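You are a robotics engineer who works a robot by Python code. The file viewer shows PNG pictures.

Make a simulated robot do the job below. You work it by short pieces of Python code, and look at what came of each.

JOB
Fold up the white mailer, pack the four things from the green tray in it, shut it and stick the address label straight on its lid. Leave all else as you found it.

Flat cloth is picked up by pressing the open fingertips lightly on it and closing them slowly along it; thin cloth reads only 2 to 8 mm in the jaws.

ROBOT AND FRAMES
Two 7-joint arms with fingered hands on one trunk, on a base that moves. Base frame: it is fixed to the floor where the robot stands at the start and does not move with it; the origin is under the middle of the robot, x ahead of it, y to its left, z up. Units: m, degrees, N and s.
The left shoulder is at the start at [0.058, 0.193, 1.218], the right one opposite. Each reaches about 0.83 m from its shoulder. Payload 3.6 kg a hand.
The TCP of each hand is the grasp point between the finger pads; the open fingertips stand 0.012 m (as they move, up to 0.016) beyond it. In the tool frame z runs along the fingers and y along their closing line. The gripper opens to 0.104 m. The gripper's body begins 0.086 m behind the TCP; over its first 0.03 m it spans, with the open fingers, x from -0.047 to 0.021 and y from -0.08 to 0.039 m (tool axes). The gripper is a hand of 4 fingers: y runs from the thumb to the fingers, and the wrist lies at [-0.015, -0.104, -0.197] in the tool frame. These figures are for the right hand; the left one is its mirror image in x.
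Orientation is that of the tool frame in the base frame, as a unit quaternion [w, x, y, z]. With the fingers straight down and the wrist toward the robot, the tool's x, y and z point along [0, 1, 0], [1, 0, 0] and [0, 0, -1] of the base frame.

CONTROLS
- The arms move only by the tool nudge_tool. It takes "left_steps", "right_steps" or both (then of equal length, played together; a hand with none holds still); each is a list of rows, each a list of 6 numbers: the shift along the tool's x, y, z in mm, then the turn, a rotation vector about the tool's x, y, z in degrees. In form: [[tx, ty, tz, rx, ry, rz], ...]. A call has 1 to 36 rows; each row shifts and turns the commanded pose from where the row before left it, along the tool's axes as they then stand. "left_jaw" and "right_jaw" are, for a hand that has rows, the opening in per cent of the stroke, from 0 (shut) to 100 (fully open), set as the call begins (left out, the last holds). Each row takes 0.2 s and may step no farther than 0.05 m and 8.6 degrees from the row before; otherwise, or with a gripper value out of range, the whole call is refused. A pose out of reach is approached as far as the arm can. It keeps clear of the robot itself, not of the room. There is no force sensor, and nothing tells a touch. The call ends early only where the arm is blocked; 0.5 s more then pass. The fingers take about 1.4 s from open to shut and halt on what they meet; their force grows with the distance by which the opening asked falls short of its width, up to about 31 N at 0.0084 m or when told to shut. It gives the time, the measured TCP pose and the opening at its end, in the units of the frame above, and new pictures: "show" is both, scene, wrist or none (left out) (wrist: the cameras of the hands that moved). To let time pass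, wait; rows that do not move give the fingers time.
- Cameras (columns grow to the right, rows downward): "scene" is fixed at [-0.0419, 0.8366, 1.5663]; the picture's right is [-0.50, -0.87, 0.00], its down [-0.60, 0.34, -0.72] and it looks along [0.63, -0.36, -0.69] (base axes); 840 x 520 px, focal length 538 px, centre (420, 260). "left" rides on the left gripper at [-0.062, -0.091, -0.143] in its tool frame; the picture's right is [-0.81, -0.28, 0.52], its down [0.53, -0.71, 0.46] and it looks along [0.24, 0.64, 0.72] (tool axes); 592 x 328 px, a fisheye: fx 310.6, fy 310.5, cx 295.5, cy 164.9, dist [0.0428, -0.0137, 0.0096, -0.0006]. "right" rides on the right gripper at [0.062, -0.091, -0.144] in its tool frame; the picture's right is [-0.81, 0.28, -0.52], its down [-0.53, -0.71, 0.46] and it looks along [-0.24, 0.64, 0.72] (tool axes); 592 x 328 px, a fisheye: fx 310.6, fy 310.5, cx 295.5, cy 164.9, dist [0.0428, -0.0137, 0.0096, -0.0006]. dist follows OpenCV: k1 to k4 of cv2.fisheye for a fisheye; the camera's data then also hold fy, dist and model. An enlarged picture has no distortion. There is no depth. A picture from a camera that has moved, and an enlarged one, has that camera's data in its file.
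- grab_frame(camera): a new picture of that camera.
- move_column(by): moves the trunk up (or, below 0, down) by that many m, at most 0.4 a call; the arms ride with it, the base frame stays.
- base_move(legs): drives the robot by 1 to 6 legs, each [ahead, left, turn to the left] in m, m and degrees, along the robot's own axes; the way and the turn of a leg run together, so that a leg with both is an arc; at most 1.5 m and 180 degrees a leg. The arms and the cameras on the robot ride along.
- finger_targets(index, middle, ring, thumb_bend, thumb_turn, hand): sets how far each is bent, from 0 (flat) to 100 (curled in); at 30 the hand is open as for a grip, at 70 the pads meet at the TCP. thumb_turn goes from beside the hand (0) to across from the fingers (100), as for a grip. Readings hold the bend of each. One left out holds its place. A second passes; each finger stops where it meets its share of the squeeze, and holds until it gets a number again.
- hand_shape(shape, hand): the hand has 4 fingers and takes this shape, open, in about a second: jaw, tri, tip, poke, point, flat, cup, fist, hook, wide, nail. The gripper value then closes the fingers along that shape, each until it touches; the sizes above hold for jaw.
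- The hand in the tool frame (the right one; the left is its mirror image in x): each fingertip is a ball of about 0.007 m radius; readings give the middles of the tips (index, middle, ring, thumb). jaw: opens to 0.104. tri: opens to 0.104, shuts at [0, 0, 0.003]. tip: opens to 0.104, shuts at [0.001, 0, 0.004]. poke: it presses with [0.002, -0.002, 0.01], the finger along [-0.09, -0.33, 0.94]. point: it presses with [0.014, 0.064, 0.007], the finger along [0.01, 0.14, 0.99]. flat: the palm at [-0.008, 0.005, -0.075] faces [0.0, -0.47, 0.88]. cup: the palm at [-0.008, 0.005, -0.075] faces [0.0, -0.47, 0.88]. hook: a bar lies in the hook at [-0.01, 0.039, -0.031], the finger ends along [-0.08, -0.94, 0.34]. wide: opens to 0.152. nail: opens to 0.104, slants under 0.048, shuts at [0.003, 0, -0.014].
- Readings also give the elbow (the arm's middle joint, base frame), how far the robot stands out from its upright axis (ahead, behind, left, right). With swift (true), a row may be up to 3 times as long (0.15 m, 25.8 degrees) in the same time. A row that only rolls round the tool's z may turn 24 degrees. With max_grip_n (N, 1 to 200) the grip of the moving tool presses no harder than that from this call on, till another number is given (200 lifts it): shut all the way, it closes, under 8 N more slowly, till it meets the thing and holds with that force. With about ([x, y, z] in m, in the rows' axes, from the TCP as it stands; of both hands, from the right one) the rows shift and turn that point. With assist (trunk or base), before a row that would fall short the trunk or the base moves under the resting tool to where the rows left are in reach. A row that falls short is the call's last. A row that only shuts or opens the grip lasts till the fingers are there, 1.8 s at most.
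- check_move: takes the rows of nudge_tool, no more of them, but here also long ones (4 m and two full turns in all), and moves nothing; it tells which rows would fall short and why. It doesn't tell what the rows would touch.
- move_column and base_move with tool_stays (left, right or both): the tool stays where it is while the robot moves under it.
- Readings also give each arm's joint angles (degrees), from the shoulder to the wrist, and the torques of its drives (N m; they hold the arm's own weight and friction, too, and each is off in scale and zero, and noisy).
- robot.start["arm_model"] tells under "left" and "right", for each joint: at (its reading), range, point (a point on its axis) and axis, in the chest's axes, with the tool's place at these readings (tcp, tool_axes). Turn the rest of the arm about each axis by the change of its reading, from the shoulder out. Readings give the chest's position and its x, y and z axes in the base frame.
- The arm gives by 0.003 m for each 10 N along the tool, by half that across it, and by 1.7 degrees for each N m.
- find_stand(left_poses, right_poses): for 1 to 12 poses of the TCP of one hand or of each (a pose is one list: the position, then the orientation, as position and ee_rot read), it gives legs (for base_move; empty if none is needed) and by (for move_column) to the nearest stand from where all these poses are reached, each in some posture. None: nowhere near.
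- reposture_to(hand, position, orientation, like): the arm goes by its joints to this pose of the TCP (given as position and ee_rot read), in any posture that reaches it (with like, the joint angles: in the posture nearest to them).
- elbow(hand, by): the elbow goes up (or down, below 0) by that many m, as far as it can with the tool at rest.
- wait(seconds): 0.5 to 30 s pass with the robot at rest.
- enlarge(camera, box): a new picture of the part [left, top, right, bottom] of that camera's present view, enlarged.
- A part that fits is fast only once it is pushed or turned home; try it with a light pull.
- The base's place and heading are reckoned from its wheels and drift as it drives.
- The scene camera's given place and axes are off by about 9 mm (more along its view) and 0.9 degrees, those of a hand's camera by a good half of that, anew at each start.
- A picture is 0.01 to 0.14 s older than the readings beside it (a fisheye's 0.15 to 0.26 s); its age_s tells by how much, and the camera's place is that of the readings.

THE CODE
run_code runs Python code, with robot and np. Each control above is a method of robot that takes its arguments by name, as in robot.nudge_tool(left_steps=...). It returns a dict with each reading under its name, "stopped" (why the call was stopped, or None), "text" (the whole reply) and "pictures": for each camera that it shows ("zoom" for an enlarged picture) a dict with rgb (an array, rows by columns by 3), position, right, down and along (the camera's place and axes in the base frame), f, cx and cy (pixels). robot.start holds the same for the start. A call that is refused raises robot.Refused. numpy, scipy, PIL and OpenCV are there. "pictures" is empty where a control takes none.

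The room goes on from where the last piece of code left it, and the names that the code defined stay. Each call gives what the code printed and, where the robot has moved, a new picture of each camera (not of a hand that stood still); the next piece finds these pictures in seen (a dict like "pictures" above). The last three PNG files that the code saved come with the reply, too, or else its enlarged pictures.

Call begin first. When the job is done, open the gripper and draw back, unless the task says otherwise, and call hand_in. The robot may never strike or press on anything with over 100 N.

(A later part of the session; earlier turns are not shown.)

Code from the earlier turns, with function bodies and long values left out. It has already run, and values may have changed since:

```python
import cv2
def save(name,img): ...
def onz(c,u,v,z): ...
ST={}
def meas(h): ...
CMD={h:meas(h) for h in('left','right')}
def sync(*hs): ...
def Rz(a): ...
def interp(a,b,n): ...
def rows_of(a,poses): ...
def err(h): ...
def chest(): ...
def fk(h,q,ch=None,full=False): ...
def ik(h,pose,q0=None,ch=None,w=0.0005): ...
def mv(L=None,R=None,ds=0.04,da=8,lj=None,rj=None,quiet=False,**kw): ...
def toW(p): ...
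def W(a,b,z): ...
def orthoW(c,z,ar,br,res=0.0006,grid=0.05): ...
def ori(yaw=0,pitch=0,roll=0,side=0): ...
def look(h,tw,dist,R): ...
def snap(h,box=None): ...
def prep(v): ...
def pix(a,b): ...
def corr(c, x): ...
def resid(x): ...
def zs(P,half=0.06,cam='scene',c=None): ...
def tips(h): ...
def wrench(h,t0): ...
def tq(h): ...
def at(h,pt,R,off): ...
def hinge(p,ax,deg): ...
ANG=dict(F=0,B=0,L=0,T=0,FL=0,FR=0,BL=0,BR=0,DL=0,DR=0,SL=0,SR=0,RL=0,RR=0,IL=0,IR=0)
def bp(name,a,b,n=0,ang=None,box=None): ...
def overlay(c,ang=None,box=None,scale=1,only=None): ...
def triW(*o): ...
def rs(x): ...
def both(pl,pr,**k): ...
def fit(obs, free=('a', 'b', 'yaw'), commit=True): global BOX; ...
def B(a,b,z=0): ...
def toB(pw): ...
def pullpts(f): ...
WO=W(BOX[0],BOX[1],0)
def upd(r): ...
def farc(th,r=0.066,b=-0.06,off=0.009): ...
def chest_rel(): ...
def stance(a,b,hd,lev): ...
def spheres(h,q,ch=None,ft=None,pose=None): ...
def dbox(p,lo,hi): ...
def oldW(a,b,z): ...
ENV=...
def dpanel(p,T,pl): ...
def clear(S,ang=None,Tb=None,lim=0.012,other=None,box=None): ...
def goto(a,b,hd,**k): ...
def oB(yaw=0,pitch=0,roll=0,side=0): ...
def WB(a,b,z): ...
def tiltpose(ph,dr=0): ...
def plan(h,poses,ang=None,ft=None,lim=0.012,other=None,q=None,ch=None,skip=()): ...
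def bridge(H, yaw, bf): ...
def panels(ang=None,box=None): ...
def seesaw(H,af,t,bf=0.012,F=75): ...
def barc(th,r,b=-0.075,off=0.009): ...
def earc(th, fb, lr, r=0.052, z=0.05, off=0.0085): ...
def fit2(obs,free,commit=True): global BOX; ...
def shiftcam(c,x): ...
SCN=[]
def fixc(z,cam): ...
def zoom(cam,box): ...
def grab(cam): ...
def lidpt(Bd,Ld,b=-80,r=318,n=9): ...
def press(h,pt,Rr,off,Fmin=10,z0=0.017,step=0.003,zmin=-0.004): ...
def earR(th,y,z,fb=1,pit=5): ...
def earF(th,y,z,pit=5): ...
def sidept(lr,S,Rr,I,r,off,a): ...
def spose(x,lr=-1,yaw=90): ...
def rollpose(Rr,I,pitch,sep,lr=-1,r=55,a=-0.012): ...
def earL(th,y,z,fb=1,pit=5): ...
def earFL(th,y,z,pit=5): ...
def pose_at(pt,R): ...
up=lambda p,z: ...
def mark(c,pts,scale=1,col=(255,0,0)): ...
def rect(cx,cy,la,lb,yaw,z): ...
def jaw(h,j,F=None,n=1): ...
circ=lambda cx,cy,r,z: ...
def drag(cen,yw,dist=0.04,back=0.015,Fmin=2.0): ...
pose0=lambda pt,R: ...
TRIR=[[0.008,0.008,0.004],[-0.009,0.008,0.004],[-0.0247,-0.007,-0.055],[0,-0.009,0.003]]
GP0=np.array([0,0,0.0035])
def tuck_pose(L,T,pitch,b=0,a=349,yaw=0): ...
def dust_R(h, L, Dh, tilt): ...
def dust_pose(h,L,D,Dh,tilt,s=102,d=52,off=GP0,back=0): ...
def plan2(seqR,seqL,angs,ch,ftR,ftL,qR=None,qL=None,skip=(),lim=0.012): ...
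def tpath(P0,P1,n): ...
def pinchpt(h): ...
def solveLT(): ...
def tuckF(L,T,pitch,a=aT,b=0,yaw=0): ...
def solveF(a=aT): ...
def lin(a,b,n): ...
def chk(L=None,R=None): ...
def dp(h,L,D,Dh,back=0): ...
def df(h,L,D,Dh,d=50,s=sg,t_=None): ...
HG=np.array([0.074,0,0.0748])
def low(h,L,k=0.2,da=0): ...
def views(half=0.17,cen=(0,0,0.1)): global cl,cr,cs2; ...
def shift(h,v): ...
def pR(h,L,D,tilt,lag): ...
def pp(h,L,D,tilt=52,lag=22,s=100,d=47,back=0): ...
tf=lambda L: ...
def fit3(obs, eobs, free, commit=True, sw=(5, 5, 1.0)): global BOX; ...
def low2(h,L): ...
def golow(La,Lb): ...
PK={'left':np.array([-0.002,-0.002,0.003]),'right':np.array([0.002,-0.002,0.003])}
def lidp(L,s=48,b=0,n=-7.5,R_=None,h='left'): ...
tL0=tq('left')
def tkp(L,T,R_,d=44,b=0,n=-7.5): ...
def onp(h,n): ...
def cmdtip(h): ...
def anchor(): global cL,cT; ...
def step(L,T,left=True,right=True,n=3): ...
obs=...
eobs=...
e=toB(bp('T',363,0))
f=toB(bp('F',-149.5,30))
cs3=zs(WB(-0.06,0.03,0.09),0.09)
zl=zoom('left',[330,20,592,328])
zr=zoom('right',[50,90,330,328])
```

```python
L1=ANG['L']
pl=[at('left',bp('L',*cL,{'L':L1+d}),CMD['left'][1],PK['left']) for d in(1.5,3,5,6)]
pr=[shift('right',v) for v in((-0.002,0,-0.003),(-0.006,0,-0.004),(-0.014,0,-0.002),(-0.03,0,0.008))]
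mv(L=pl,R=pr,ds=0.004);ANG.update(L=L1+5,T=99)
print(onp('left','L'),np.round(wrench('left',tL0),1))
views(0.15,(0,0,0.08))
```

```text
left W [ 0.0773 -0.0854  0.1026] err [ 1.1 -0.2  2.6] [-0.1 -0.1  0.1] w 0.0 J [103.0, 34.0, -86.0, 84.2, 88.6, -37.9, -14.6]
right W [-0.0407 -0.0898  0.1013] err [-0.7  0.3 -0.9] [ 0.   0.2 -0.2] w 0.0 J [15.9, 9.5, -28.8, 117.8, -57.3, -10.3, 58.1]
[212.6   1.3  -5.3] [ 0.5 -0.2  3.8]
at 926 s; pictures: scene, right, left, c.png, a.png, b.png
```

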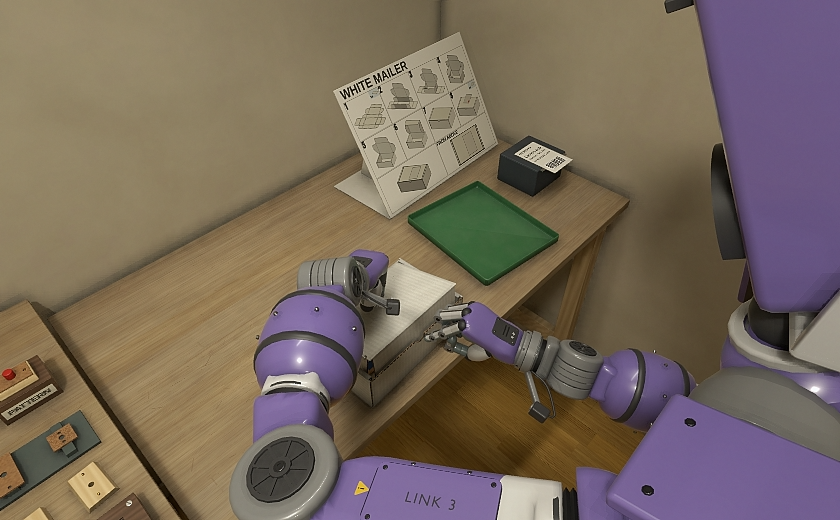

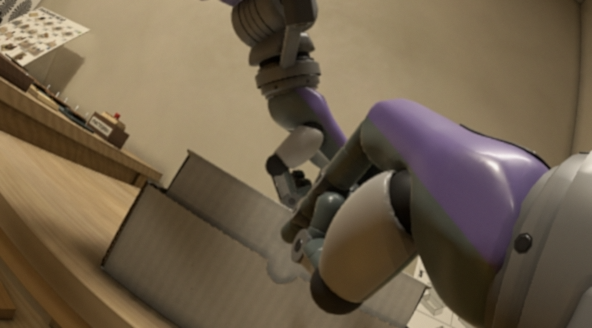

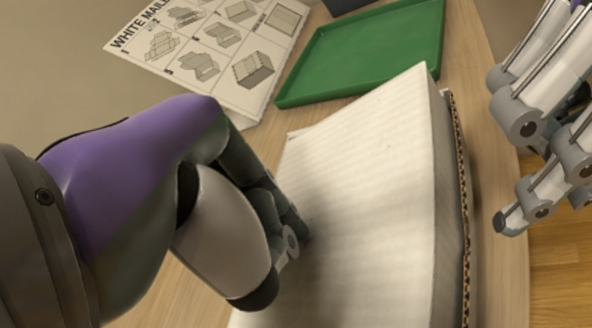

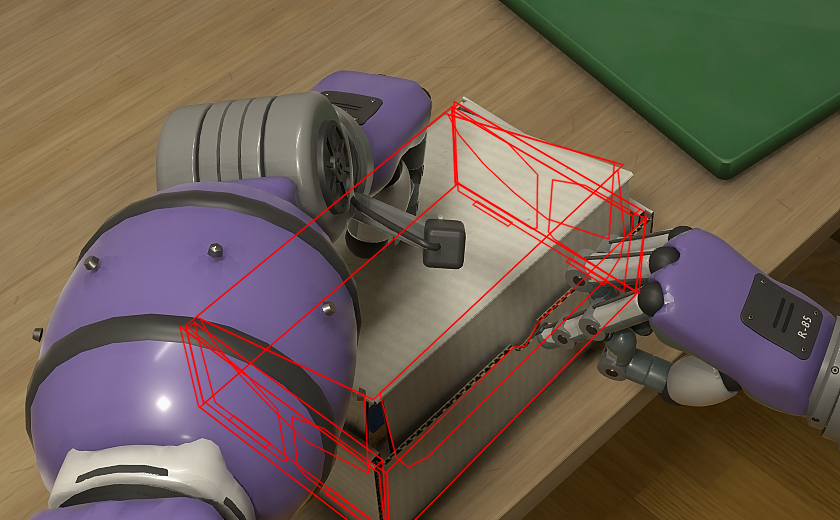

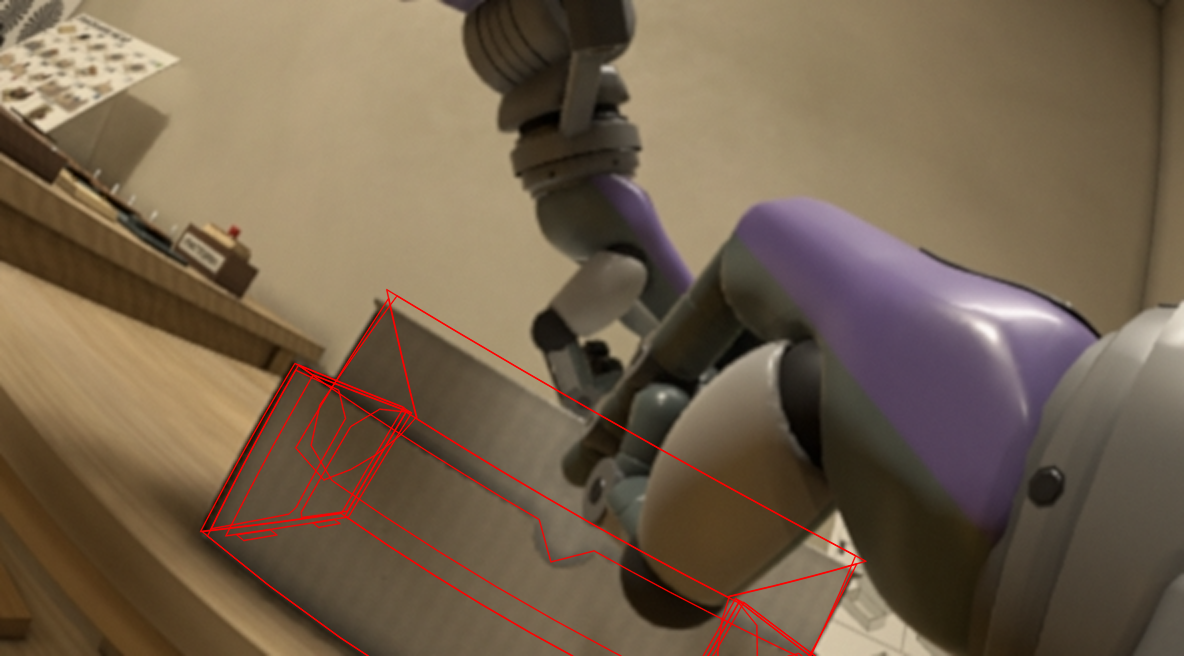

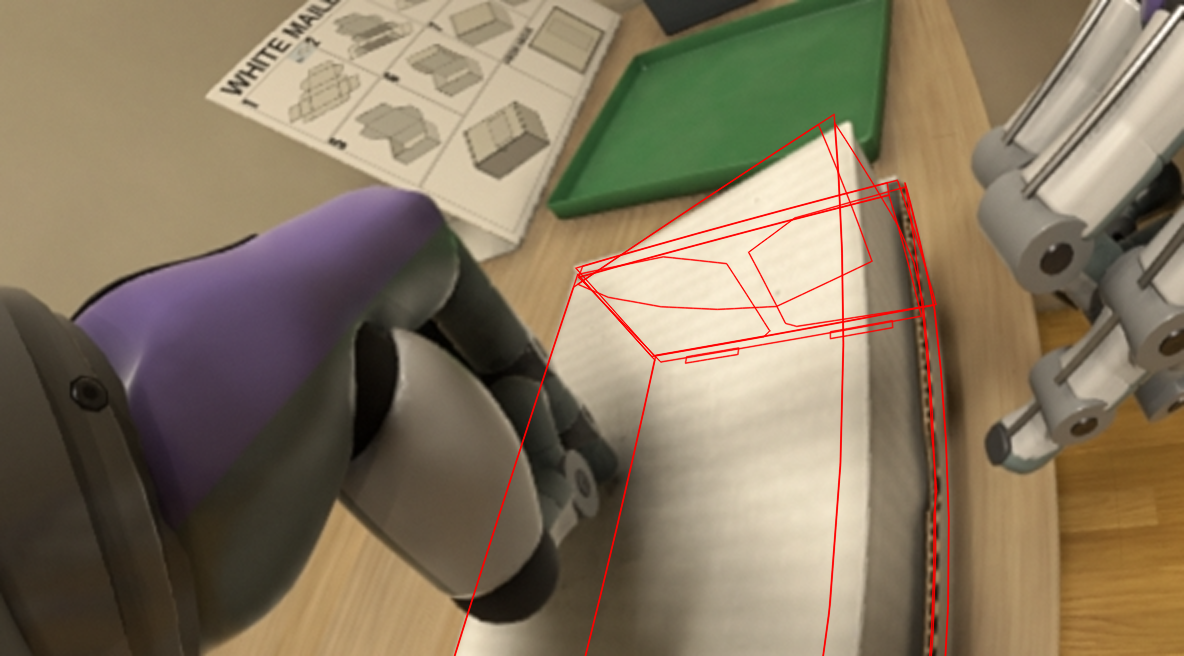

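```python
ANG.update(L=74.5);anchor()
for L in(78,81.5,85,88):
    mv(L=[at('left',bp('L',*cL,{'L':L}),CMD['left'][1],PK['left'])],ds=0.002,quiet=True);ANG.update(L=L,T=178.5-L if L>80 else 97)
    F=wrench('left',tL0);print(L,np.round(F,1),np.round(err('left')[0],1),onp('left','L'))
    if F[2]>14: break
views(0.15,(0,0,0.08))
```

```text
anchor [213.3   3.4  -3.7] [309.9   4.9 -33.3]
78 [1.7 1.2 3.9] [0.9 0.4 2.2] [212.1   0.1  -7.3]
81.5 [1.6 0.7 3. ] [ 1.7 -0.2  1.7] [211.5   0.8  -5.5]
85 [1.3 1.  2.7] [1.2 0.2 2.3] [210.8   0.5  -7.3]
88 [0.3 0.8 3.1] [ 1.  -0.   2.5] [212.    1.   -5.8]
at 930 s; pictures: scene, left, c.png, a.png, b.png
```

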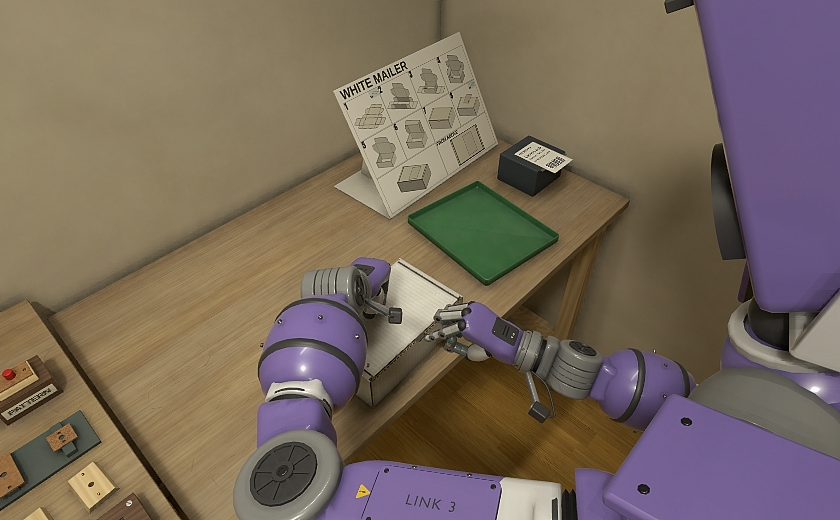

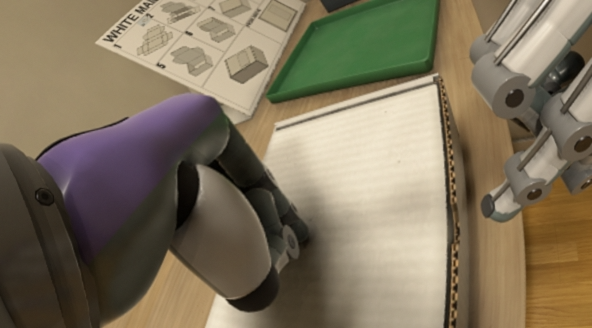

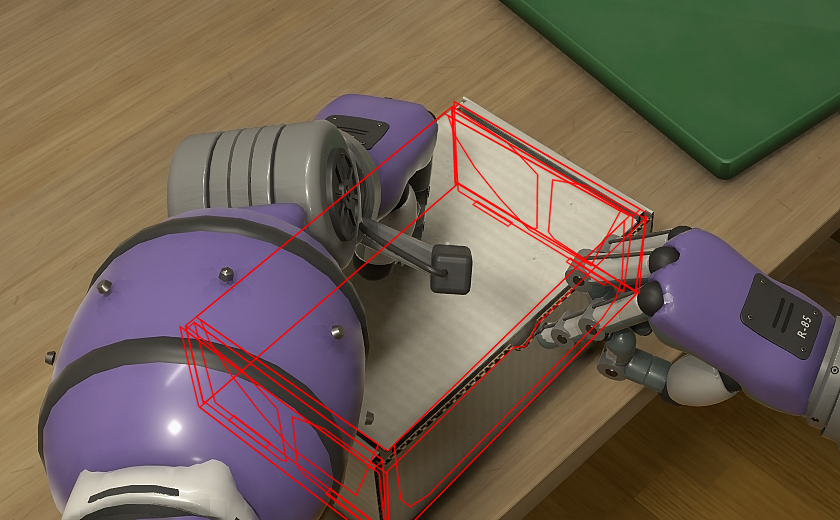

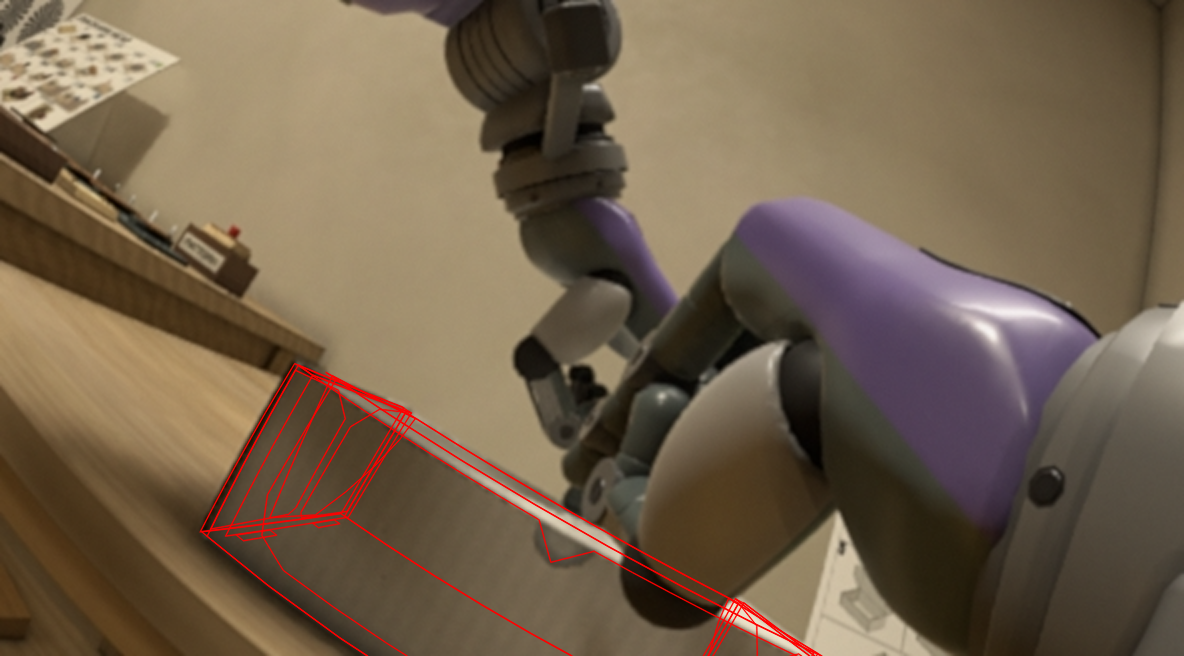

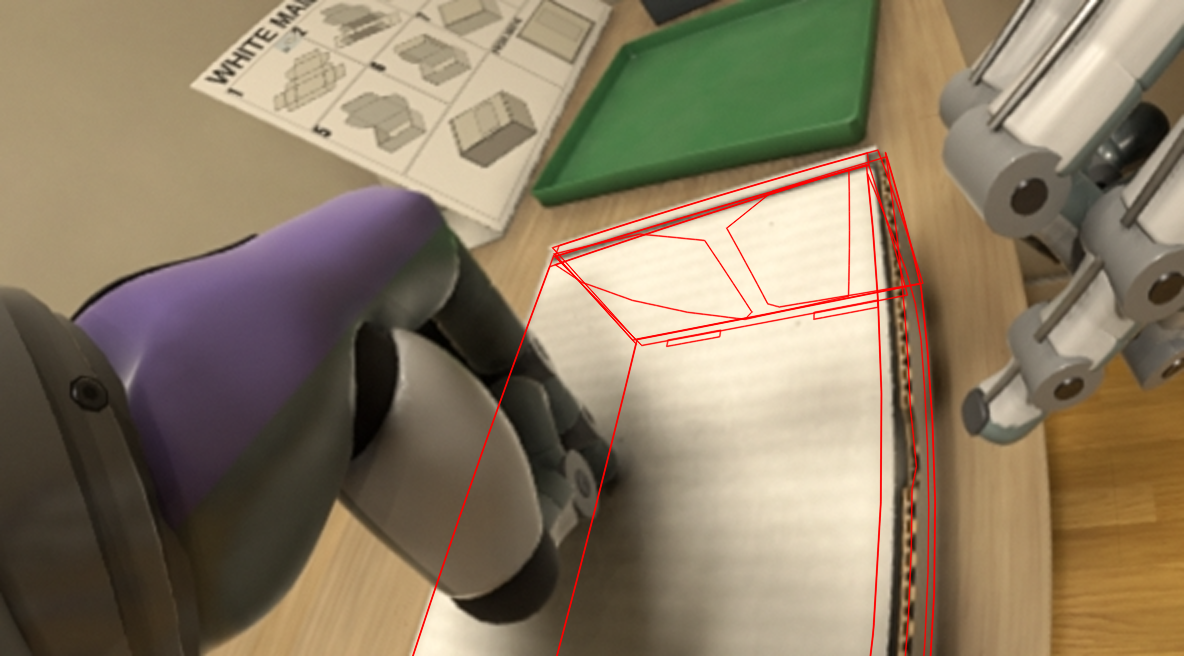

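```python
for i in range(6):
    mv(L=[shift('left',(0,0,-0.001))],quiet=True);F=wrench('left',tL0);print(np.round(F,1),np.round(err('left')[0],1),tips('left')[0])
    if F[2]>7: break
zr0=zoom('right',[60,130,330,328])
upd(robot.wait(seconds=2))
mv(L=[shift('left',(0,0,0.012))],ds=0.002,quiet=True);mv(L=[shift('left',(0,0.03,0.04))],ds=0.02)
upd(robot.wait(seconds=3))
zr=zoom('right',[60,130,330,328]);save('a.png',np.hstack([zr0['rgb'],zr['rgb']]))
cs3=zs(WB(-0.02,0.0,0.07),0.13);save('c.png',cs3['rgb'])
```

```text
[0.  1.  2.7] [0.8 0.3 2.1] [ 0.0736 -0.0872  0.0831]
[-1.   1.4  4.7] [-0.6  0.6  3.5] [ 0.0722 -0.0877  0.0826]
[-2.   2.8  7.4] [-0.3  0.4  4.4] [ 0.0724 -0.088   0.0825]
left W [ 0.072  -0.0565  0.1375] err [-0.6 -1.8  3.7] [ 0.2 -0.1  0. ] w 0.0 J [105.6, 39.2, -84.2, 88.3, 91.9, -41.6, -15.9]
at 940 s; pictures: scene, left, a.png, c.png
```

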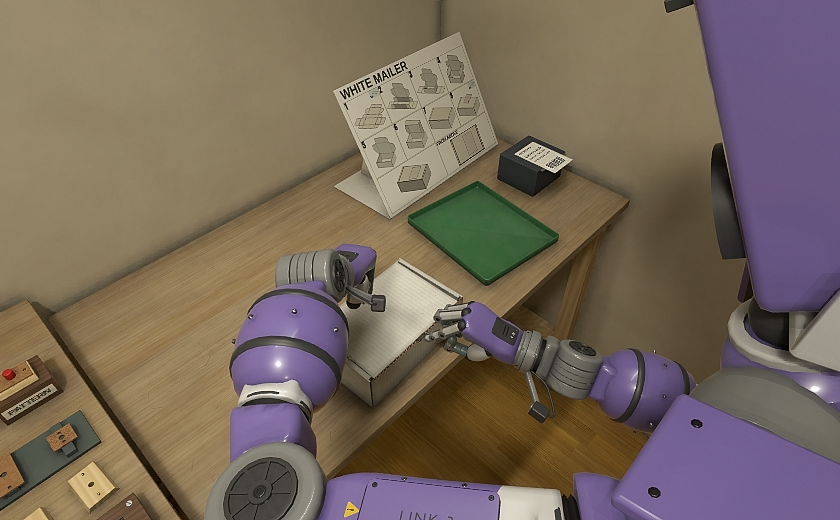

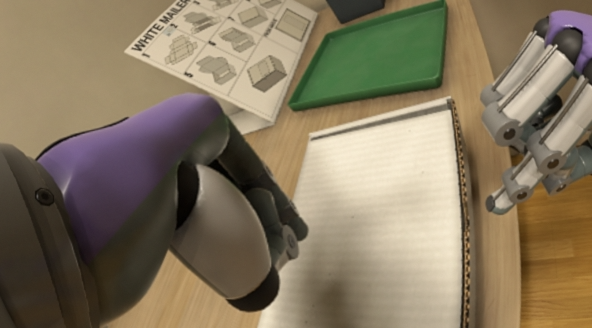

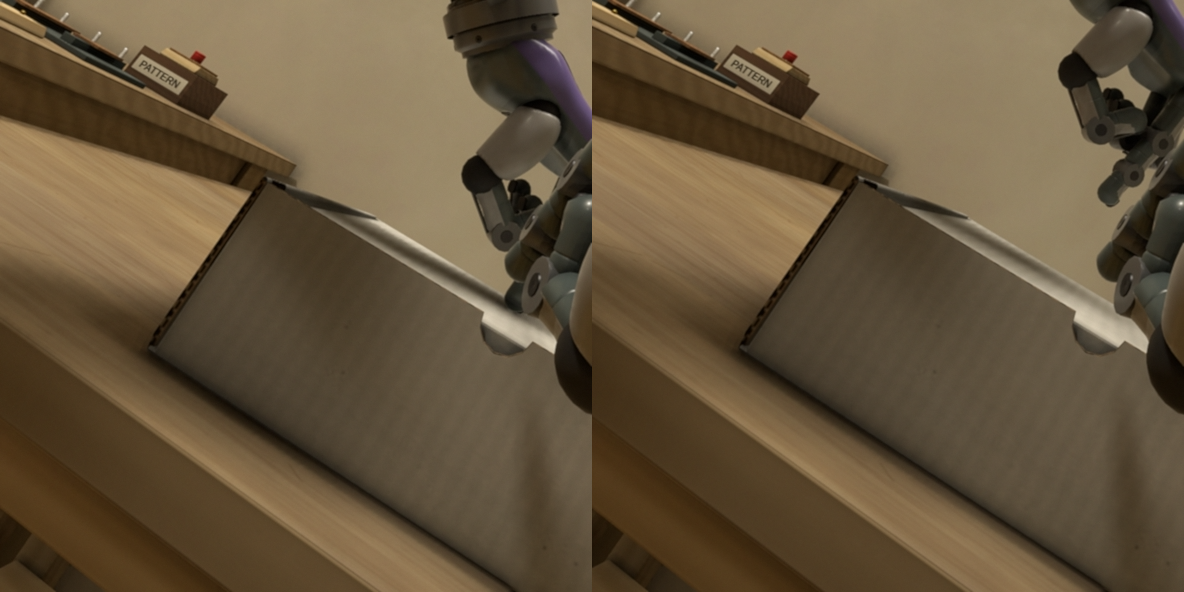

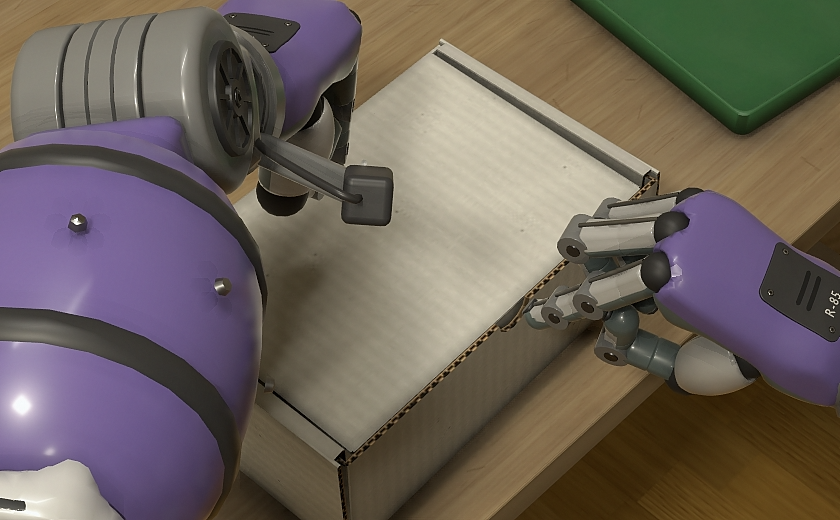

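```python
ANG.update(L=91.5,T=88,F=88)
sqL=[at('left',(0.06,0.08,0.2),ori(-45,10),GP0)]
sqR=[shift('right',(-0.015,-0.06,0.05)),at('right',(0.0,-0.33,0.18),ori(0,50),GP0),at('right',(0.13,-0.56,0.2),ori(-22,50),GP0)]
plan('right',sqR,lim=0.04);chk(L=sqL*3,R=sqR)
mv(L=sqL,R=sqR,ds=0.03,da=6)
cr=grab('right');save('a.png',cv2.resize(cr['rgb'],None,fx=2,fy=2,interpolation=cv2.INTER_CUBIC))
z1=zoom('scene',[390,85,500,205]);save('b.png',z1['rgb'])
z2=zoom('scene',[490,128,590,200]);save('c.png',z2['rgb'])
```

```text
r 0 [17, 27, -29, 132, -45, -21, 60]  {}
  r 1 [21, 46, -13, 136, -23, -46, 62]  {}
  r 2 [45, 51, -10, 98, -14, -38, 64]  {}
every row is in reach
left fingertips at the last pose, as now bent (base frame): [[0.471, 0.743, 0.982], [0.464, 0.759, 1.03], [0.468, 0.775, 1.037], [0.459, 0.745, 1.024]]
right fingertips at the last pose, as now bent (base frame): [[0.731, 0.161, 0.98], [0.689, 0.152, 1.009], [0.68, 0.137, 1.011], [0.695, 0.167, 1.006]]
left W [0.0601 0.0815 0.2041] err [0.1 1.2 0.7] [ 0.3 -0.  -0. ] w 0.0 J [111.0, 59.7, -80.7, 99.3, 92.6, -46.8, -8.2]
right W [ 0.1265 -0.5581  0.2016] err [-1.2  0.5 -0.6] [ 0.  -0.2  0.2] w 0.0 J [44.0, 49.3, -8.3, 98.2, -13.8, -37.8, 62.1]
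at 944 s; pictures: scene, right, left, a.png, b.png, c.png
```

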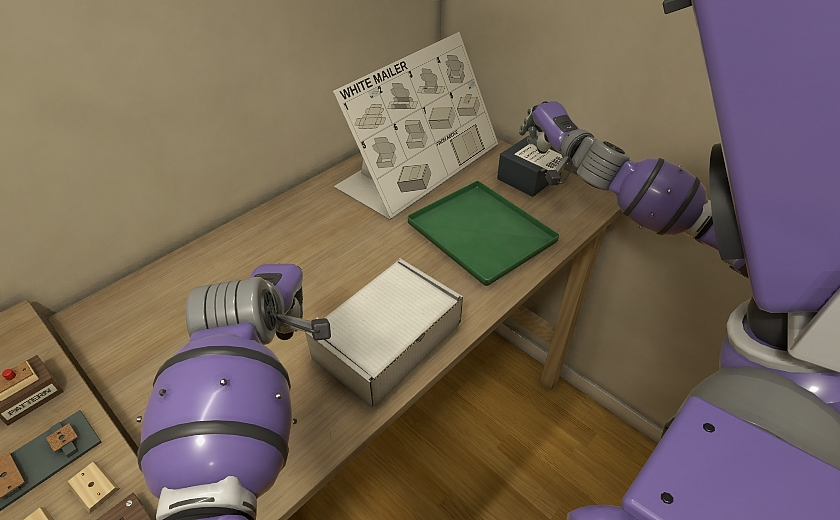

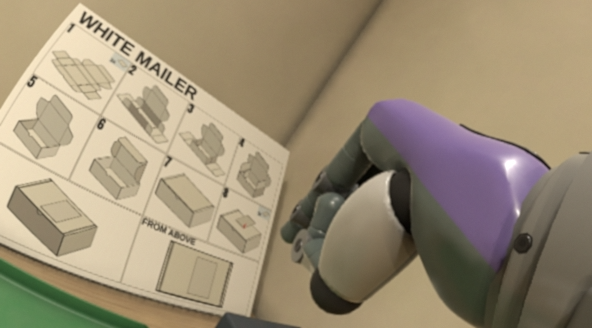

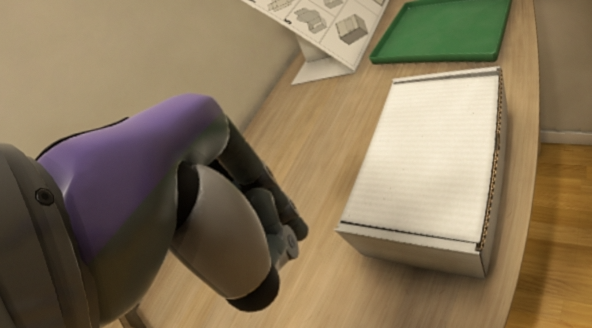

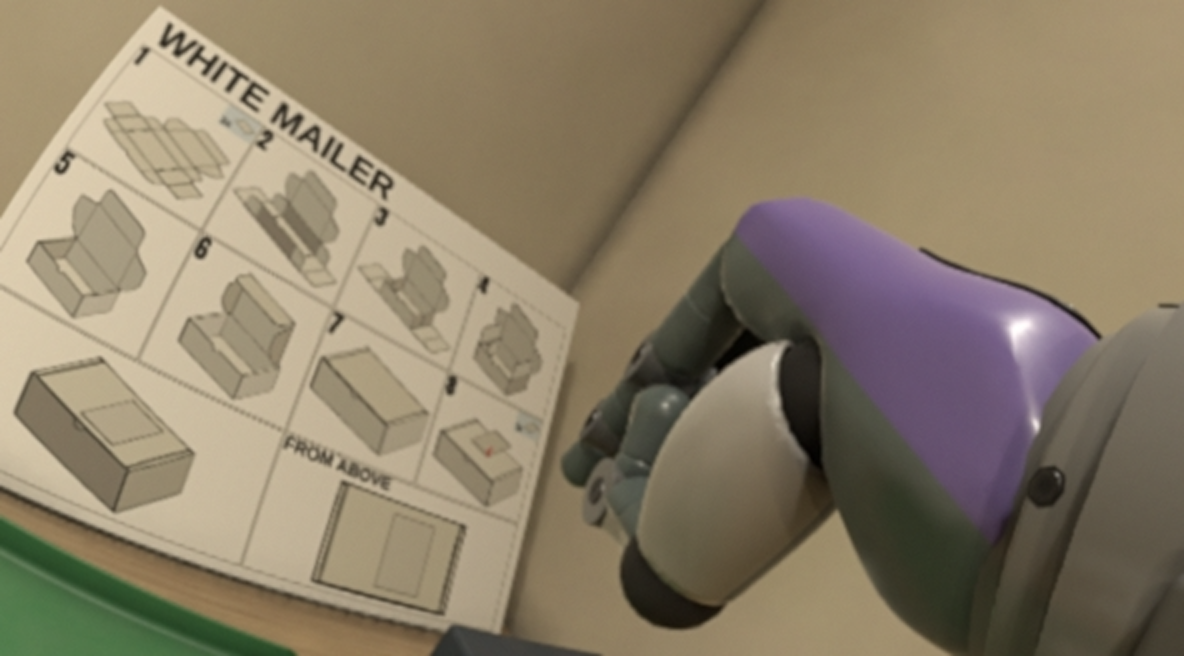

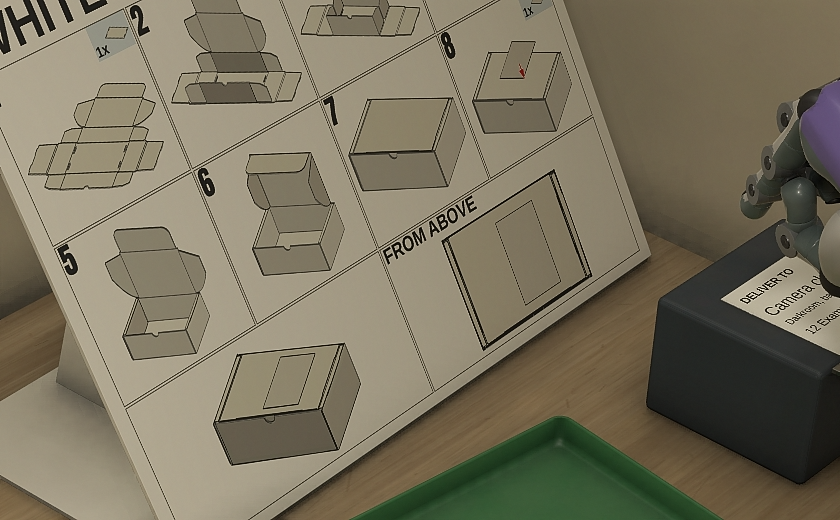

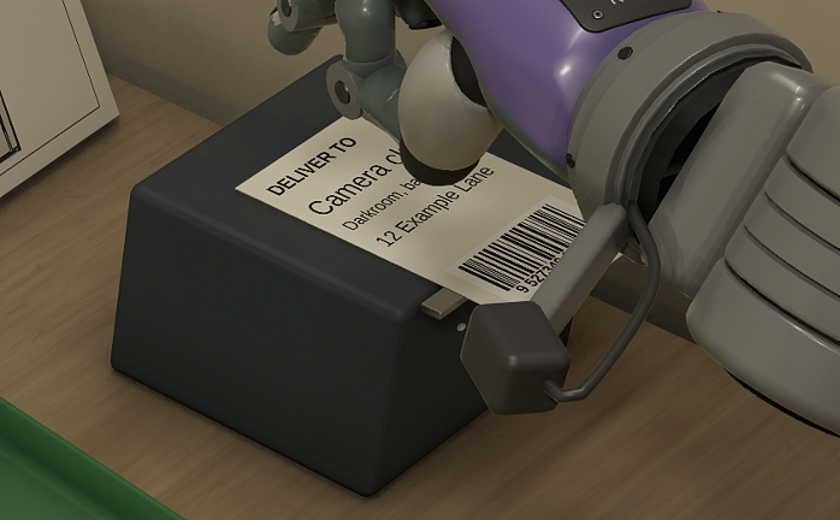

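```python
src=np.float32([(442,239),(555,170),(592,275),(484,349)]);dst=np.float32([(-117.2,-75),(117.2,-75),(117.2,75),(-117.2,75)])
H=cv2.getPerspectiveTransform(src,dst)
print(cv2.perspectiveTransform(np.float32([[(496,223),(532,200),(561,282),(525,305)]]),H))
z3=zs(W(0.315,-0.62,0.05),0.07,'right',cr);save('a.png',z3['rgb'])
S=np.array([[3,0,420],[0,3,280],[0,0,1.]])
z4=zoom('scene',[445,118,492,172]);save('c.png',z4['rgb'])
save('b.png',cv2.warpPerspective(z1['rgb'],S@H,(840,560),flags=cv2.INTER_CUBIC))
```

```text
[[[-19.3758 -56.1229]
  [ 56.9729 -56.8942]
  [ 56.1126  58.5411]
  [-21.5247  56.9872]]]
at 944 s; pictures: a.png, c.png, b.png
```

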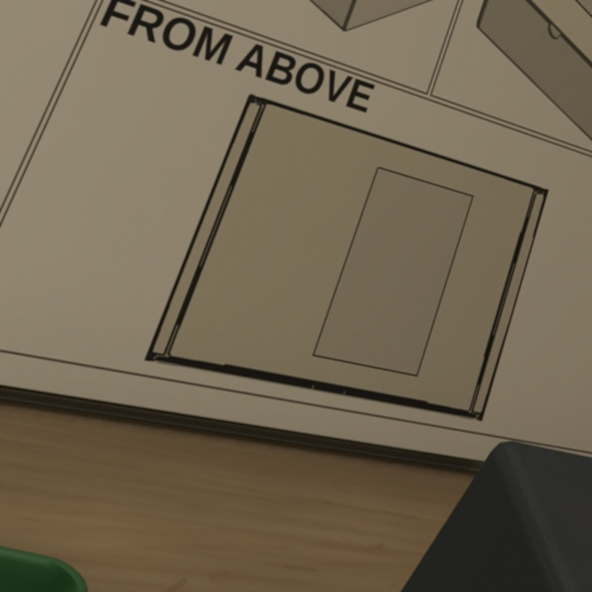

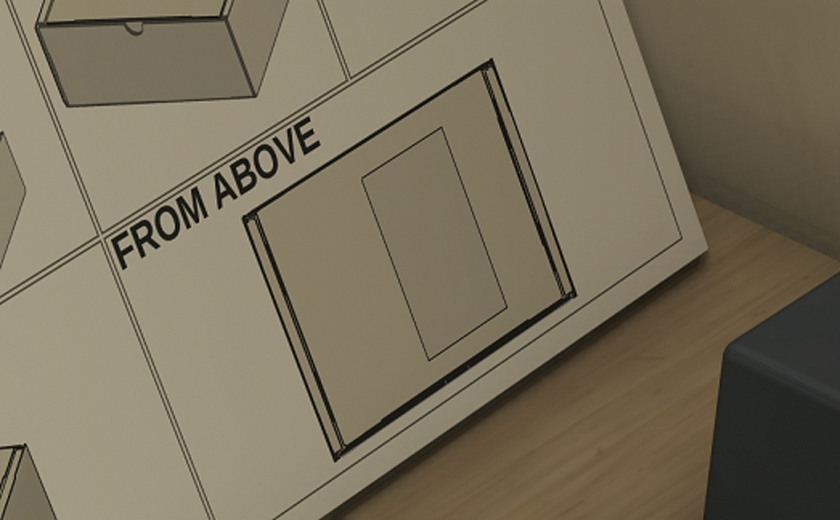

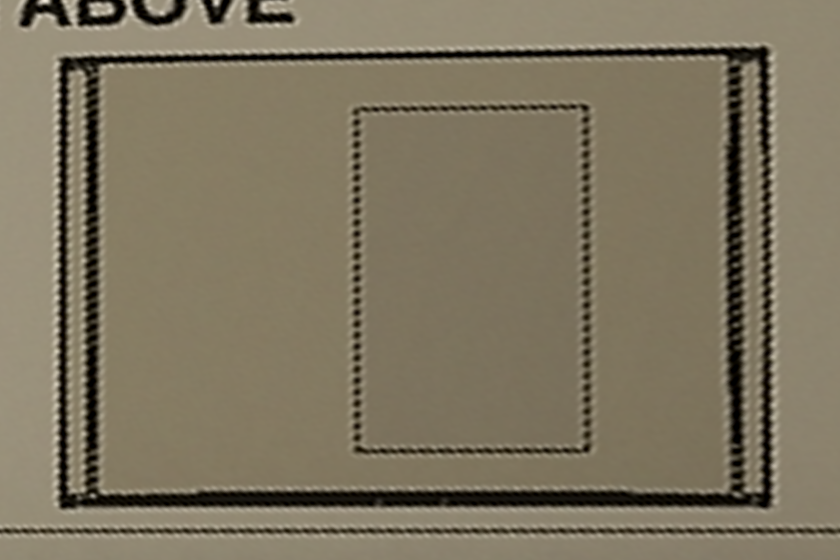

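```python
ENV['disp']=((0.11,-0.755,0),(0.226,-0.63,0.07));ENV['label']=((0.07,-0.735,0.064),(0.2,-0.65,0.072))
for R_,dist in((ori(-50,5),0.26),(ori(-60,15),0.28),(ori(-40,15),0.28)):
    ps=look('right',(0.135,-0.69,0.068),dist,R_);print(toW(ps[0]))
    plan('right',interp(CMD['right'],ps,2),lim=0.04)
    print(robot.check_move(right_steps=rows_of(CMD['right'],interp(CMD['right'],ps,2)))['text'].split('\n')[0][:200])
```

```text
[ 0.0399 -0.7197  0.1485]
  r 0 [50, 61, -11, 93, 15, -57, 55]  {}
  r 1 [67, 61, -17, 70, 32, -72, 41]  {'ring-rwall': 12, 'palm-rwall': 16, 'mid-rwall': 21}
every row is in reach
[ 0.0207 -0.6805  0.1551]
  r 0 [46, 54, -6, 100, 1, -64, 60]  {}
  r 1 [53, 55, -5, 90, 11, -84, 57]  {}
every row is in reach
[ 0.0244 -0.7202  0.1551]
  r 0 [41, 64, -7, 96, 13, -49, 58]  {}
  r 1 [47, 72, -11, 83, 37, -56, 46]  {'ring-rwall': 19, 'palm-rwall': 25, 'mid-rwall': 30}
every row is in reach
at 944 s; pictures: scene
```

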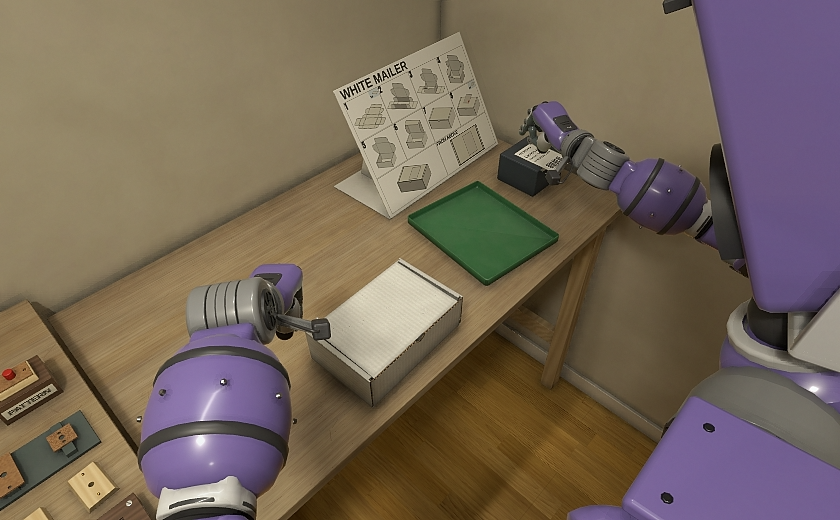

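```python
ps=look('right',(0.135,-0.69,0.068),0.28,ori(-60,15))
mv(R=interp(CMD['right'],ps,2),ds=0.025,da=6)
cr=grab('right');zA=zs(W(0.14,-0.69,0.06),0.09,'right',cr);save('a.png',zA['rgb'])
sA=zoom('scene',[490,128,590,200]);save('c.png',sA['rgb']);print(toW(ST['right_elbow']))
```

```text
right W [ 0.0207 -0.6793  0.1553] err [-0.4  1.1  0.2] [0.  0.1 0. ] w 0.0 J [53.1, 53.9, -3.9, 90.2, 10.1, -84.0, 56.3]
[-0.3418 -0.5439  0.2295]
at 947 s; pictures: scene, right, a.png, c.png
```

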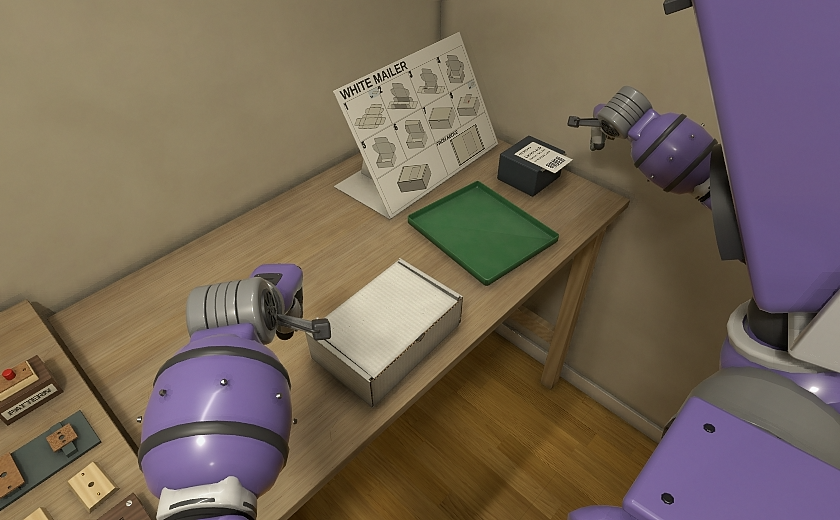

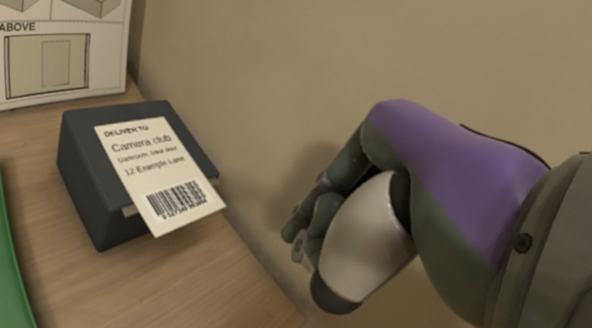

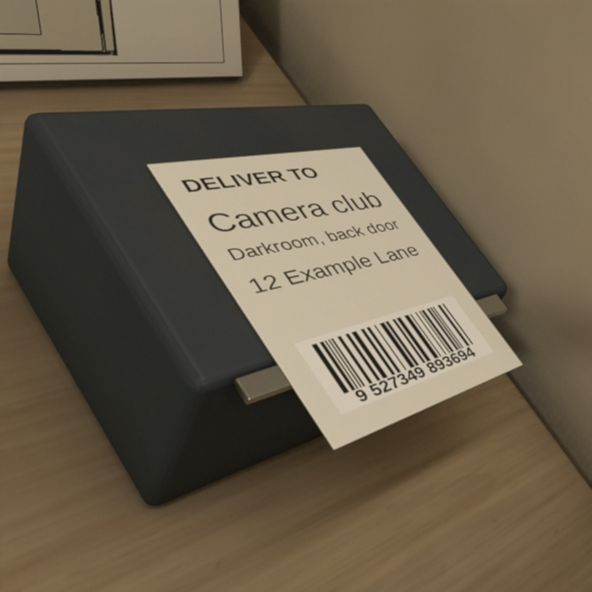

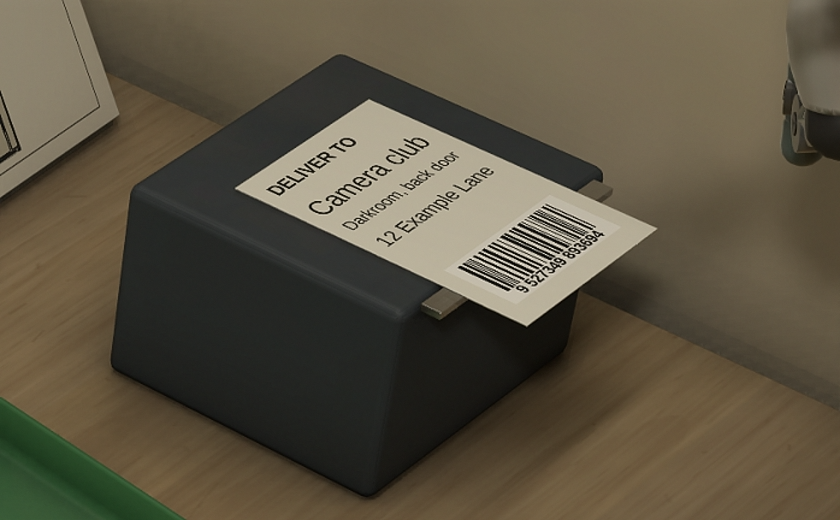

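```python
pr_=[((147,164),(235,188)),((360,147),(369,99)),((522,365),(658,228)),((334,449),(526,326)),((247,400),(437,318)),((152,505),(368,497))]
for sh in([0,0,0],SCN[-1],SCN[-2]):
    print(np.round(sh,1))
    for a_,b_ in pr_: print(triW((zA,*a_),(shiftcam(sA,sh),*b_)))
for zz in(0.064,0.067,0.07):
    P=np.array([toW(onz(zA,*a_,WO[2]+zz)) for a_,b_ in pr_[:4]]);print(zz,np.round(P[:,:2]*1000,1).tolist(),np.linalg.norm(P[0]-P[1]),np.linalg.norm(P[2]-P[3]),np.linalg.norm(P[0]-P[3]),np.linalg.norm(P[1]-P[2]))
print([np.round(toW(onz(zA,u,v,WO[2]))*1000) for u,v in((592,490),(545,420),(270,60))])
save('b.png',orthoW(zA,0.067,(0.04,0.25),(-0.79,-0.59),res=0.0003,grid=0.025))
```

```text
[0 0 0]
(array([ 178.2, -637.2,   89.7]), [0.0031, 0.0031])
(array([ 165.9, -694.1,  102.3]), [0.0032, 0.0032])
(array([  77.3, -728.2,   71.1]), [0.0071, 0.0071])
(array([  76.2, -645.7,   77.6]), [0.0061, 0.0061])
(array([  99.4, -632.1,   78. ]), [0.0056, 0.0056])
(array([ 108.9, -625.8,    5.5]), [0.0057, 0.0057])
[ 2.5  0.2 -0.9]
(array([ 167. , -631.2,   98.3]), [0.0057, 0.0057])
(array([ 148.9, -677.9,  117.4]), [0.0058, 0.0058])
(array([  74.9, -734.4,   66.6]), [0.0115, 0.0115])
(array([  72.1, -646.1,   78.3]), [0.01, 0.01])
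(array([  94. , -630.6,   81.3]), [0.0092, 0.0092])
(array([ 104.2, -625.5,    7.8]), [0.0095, 0.0095])
[-1.9 -1.3  0. ]
(array([ 175.7, -636. ,   91.5]), [0.0038, 0.0038])
(array([ 162.4, -690.9,  105.3]), [0.0037, 0.0037])
(array([  77. , -729.9,   70. ]), [0.008, 0.008])
(array([  75.2, -645.9,   77.8]), [0.007, 0.007])
(array([  98.1, -631.9,   78.8]), [0.0065, 0.0065])
(array([ 107.8, -625.8,    6. ]), [0.0067, 0.0067])
0.064 [[205.4, -652.7], [204.2, -731.9], [85.4, -730.3], [86.6, -651.4]] 0.07921231678686871 0.07891413788374596 0.11879861253987792 0.11881745801173584
0.067 [[202.7, -651.0], [201.5, -729.1], [84.4, -727.5], [85.6, -649.7]] 0.07807864133148582 0.07778472992257976 0.1170983836280994 0.1171169593862342
0.07 [[200.0, -649.4], [198.8, -726.3], [83.4, -724.8], [84.7, -648.1]] 0.0769449658761028 0.07665532196141366 0.11539815471632084 0.11541646076073225
[array([  35., -776.,    0.]), array([  76., -779.,    0.]), array([ 331., -777.,    0.])]
at 947 s; pictures: b.png
```

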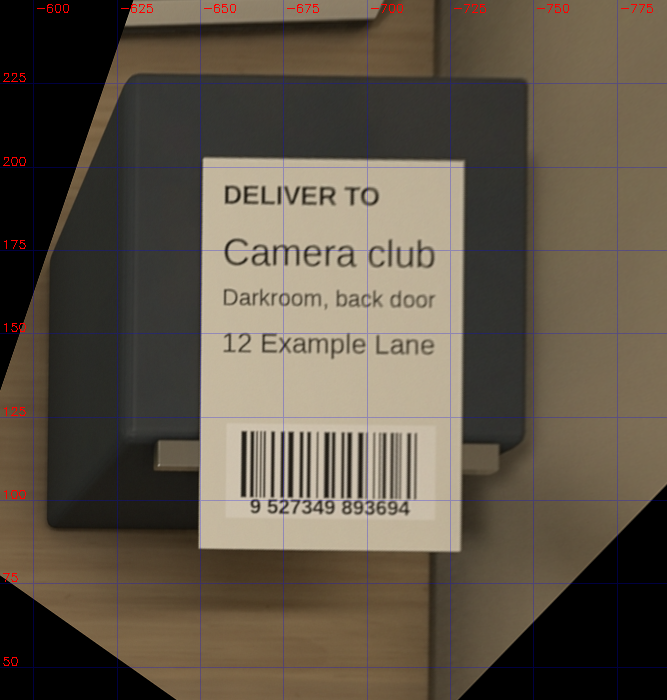

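```python
LB=dict(c=np.array([0.1406,-0.6858,0.0718]),yaw=-0.7)
def lab(x,y,z=0): return LB['c']+Rz(LB['yaw'])@np.array([x,y,z])
ENV['label']=((0.083,-0.725,0.0715),(0.199,-0.647,0.072));ENV['disp']=((0.116,-0.75,0),(0.226,-0.625,0.071));ENV['bar']=((0.106,-0.74,0.066),(0.117,-0.635,0.071));ENV['rwall']=((-2,-2,-1),(2,-0.778,2))
ftO=[[0.008,0.024,0.004],[-0.009,0.024,0.004],[-0.0247,-0.007,-0.055],[0,-0.025,0.003]]
for st in((-0.51,-0.2,0,-0.05),(-0.5,-0.22,0,-0.1)):
  for pt in(68,73):
    Rg=ori(-10,pt);print(st,pt)
    g=lab(-0.0572+0.011,0)
    sq=[at('right',g+[-0.05,0.008,0.02],Rg,GP0),at('right',g,Rg,GP0)]
    q=plan('right',sq,ch=stance(*st),ft=ftO,lim=0.025,q=[45,50,-10,98,-14,-38,64])
    Rp=oB(-9.3,pt);gp_=B(-0.0572+0.011+0.005,-0.018,0.108)
    q=plan('right',[at('right',(0.02,-0.4,0.17),Rg,GP0),at('right',gp_+[0,0,0.05],Rp,GP0),at('right',gp_,Rp,GP0)],ch=stance(*st),ft=TRIR,lim=0.02,q=q)
```

```text
(-0.51, -0.2, 0, -0.05) 68
  r 0 [29, 14, 35, 84, -52, 28, 66]  {}
  r 1 [41, 14, 36, 68, -51, 33, 58]  {'midtip-label': 15, 'idxtip-label': 15, 'thumbtip-label': 16, 'idxtip-bar': 16, 'midtip-bar': 16, 'idxtip-disp': 18, 'midtip-disp': 20}
  r 0 [15, 0, -3, 124, -68, -13, 63]  {}
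  r 1 [25, -21, -38, 94, -117, -40, 88]  {}
  r 2 [27, -17, -39, 85, -120, -47, 98]  {'thumb-F': 11, 'thumb-L': 15, 'thumb-T': 16, 'thumbtip-L': 19}
(-0.51, -0.2, 0, -0.05) 73
  r 0 [34, 9, 41, 79, -51, 37, 60]  {}
  r 1 [45, 11, 42, 62, -51, 43, 52]  {'cam-table': 8, 'flange-table': 16, 'midtip-label': 16, 'idxtip-label': 16, 'thumbtip-label': 16, 'idxtip-bar': 17, 'midtip-bar': 17}
  r 0 [16, -21, 11, 120, -71, 12, 56]  {}
  r 1 [25, -21, -36, 90, 51, 41, -81]  {}
  r 2 [27, -18, -37, 81, 49, 49, -72]  {'thumb-F': 7, 'thumb-L': 13, 'thumb-T': 15, 'thumbtip-L': 19}
(-0.5, -0.22, 0, -0.1) 68
  r 0 [24, 18, 30, 99, -52, 15, 76]  {}
  r 1 [35, 16, 29, 86, -53, 21, 70]  {'midtip-label': 15, 'idxtip-label': 15, 'thumbtip-label': 16, 'idxtip-bar': 16, 'midtip-bar': 16, 'idxtip-disp': 18, 'midtip-disp': 20}
  r 0 [21, 14, -16, 134, -61, -35, 59]  {}
  r 1 [31, -20, -46, 99, -104, -47, 72]  {}
  r 2 [32, -16, -47, 92, -109, -51, 83]  {'thumb-F': 11, 'thumb-L': 15, 'thumb-T': 16, 'thumbtip-L': 19}
(-0.5, -0.22, 0, -0.1) 73
  r 0 [29, 10, 37, 96, -54, 26, 70]  {}
  r 1 [40, 10, 37, 82, -54, 31, 63]  {'cam-table': 8, 'flange-table': 16, 'midtip-label': 16, 'idxtip-label': 16, 'thumbtip-label': 16, 'idxtip-bar': 17, 'midtip-bar': 17}
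  r 0 [17, -1, -7, 131, -72, -15, 63]  {}
  r 1 [29, -21, -44, 97, -118, -44, 84]  {}
  r 2 [31, -17, -45, 89, -121, -50, 93]  {'thumb-F': 7, 'thumb-L': 13, 'thumb-T': 15, 'thumbtip-L': 19}
at 947 s; pictures: none, as the robot has not moved
```

```python
mv(R=[at('right',(0.03,-0.56,0.17),ori(-25,35),GP0),at('right',(0.02,-0.48,0.16),ori(-10,55),GP0)],ds=0.03,da=6)
goto(-0.50,-0.20,0)
upd(robot.hand_shape(shape='tri',hand='right'));sync()
psL=look('left',B(0,-0.01,0.075),0.24,oB(-45,10));print(toW(psL[0]),toW(meas('left')[0]))
plan('left',[psL],lim=0.04)
cl=grab('left');save('b.png',overlay(cl,scale=2,only=('L','SL','SR','F','B')))
```

```text
right W [ 0.0158 -0.4765  0.1599] err [-2.2  2.4 -2.1] [-0.2 -0.1 -0. ] w 0.0 J [11.8, 37.3, 10.6, 120.2, -23.1, -23.4, 59.8]
base None [-0.5036 -0.1996 -0.7804] 0.5091079825349496
[ 0.0995 -0.0103  0.1372] [ 0.0775 -0.0152  0.2053]
  l 0 [104, 56, -83, 92, 91, -39, -12]  {}
at 952 s; pictures: scene, right, left, b.png
```

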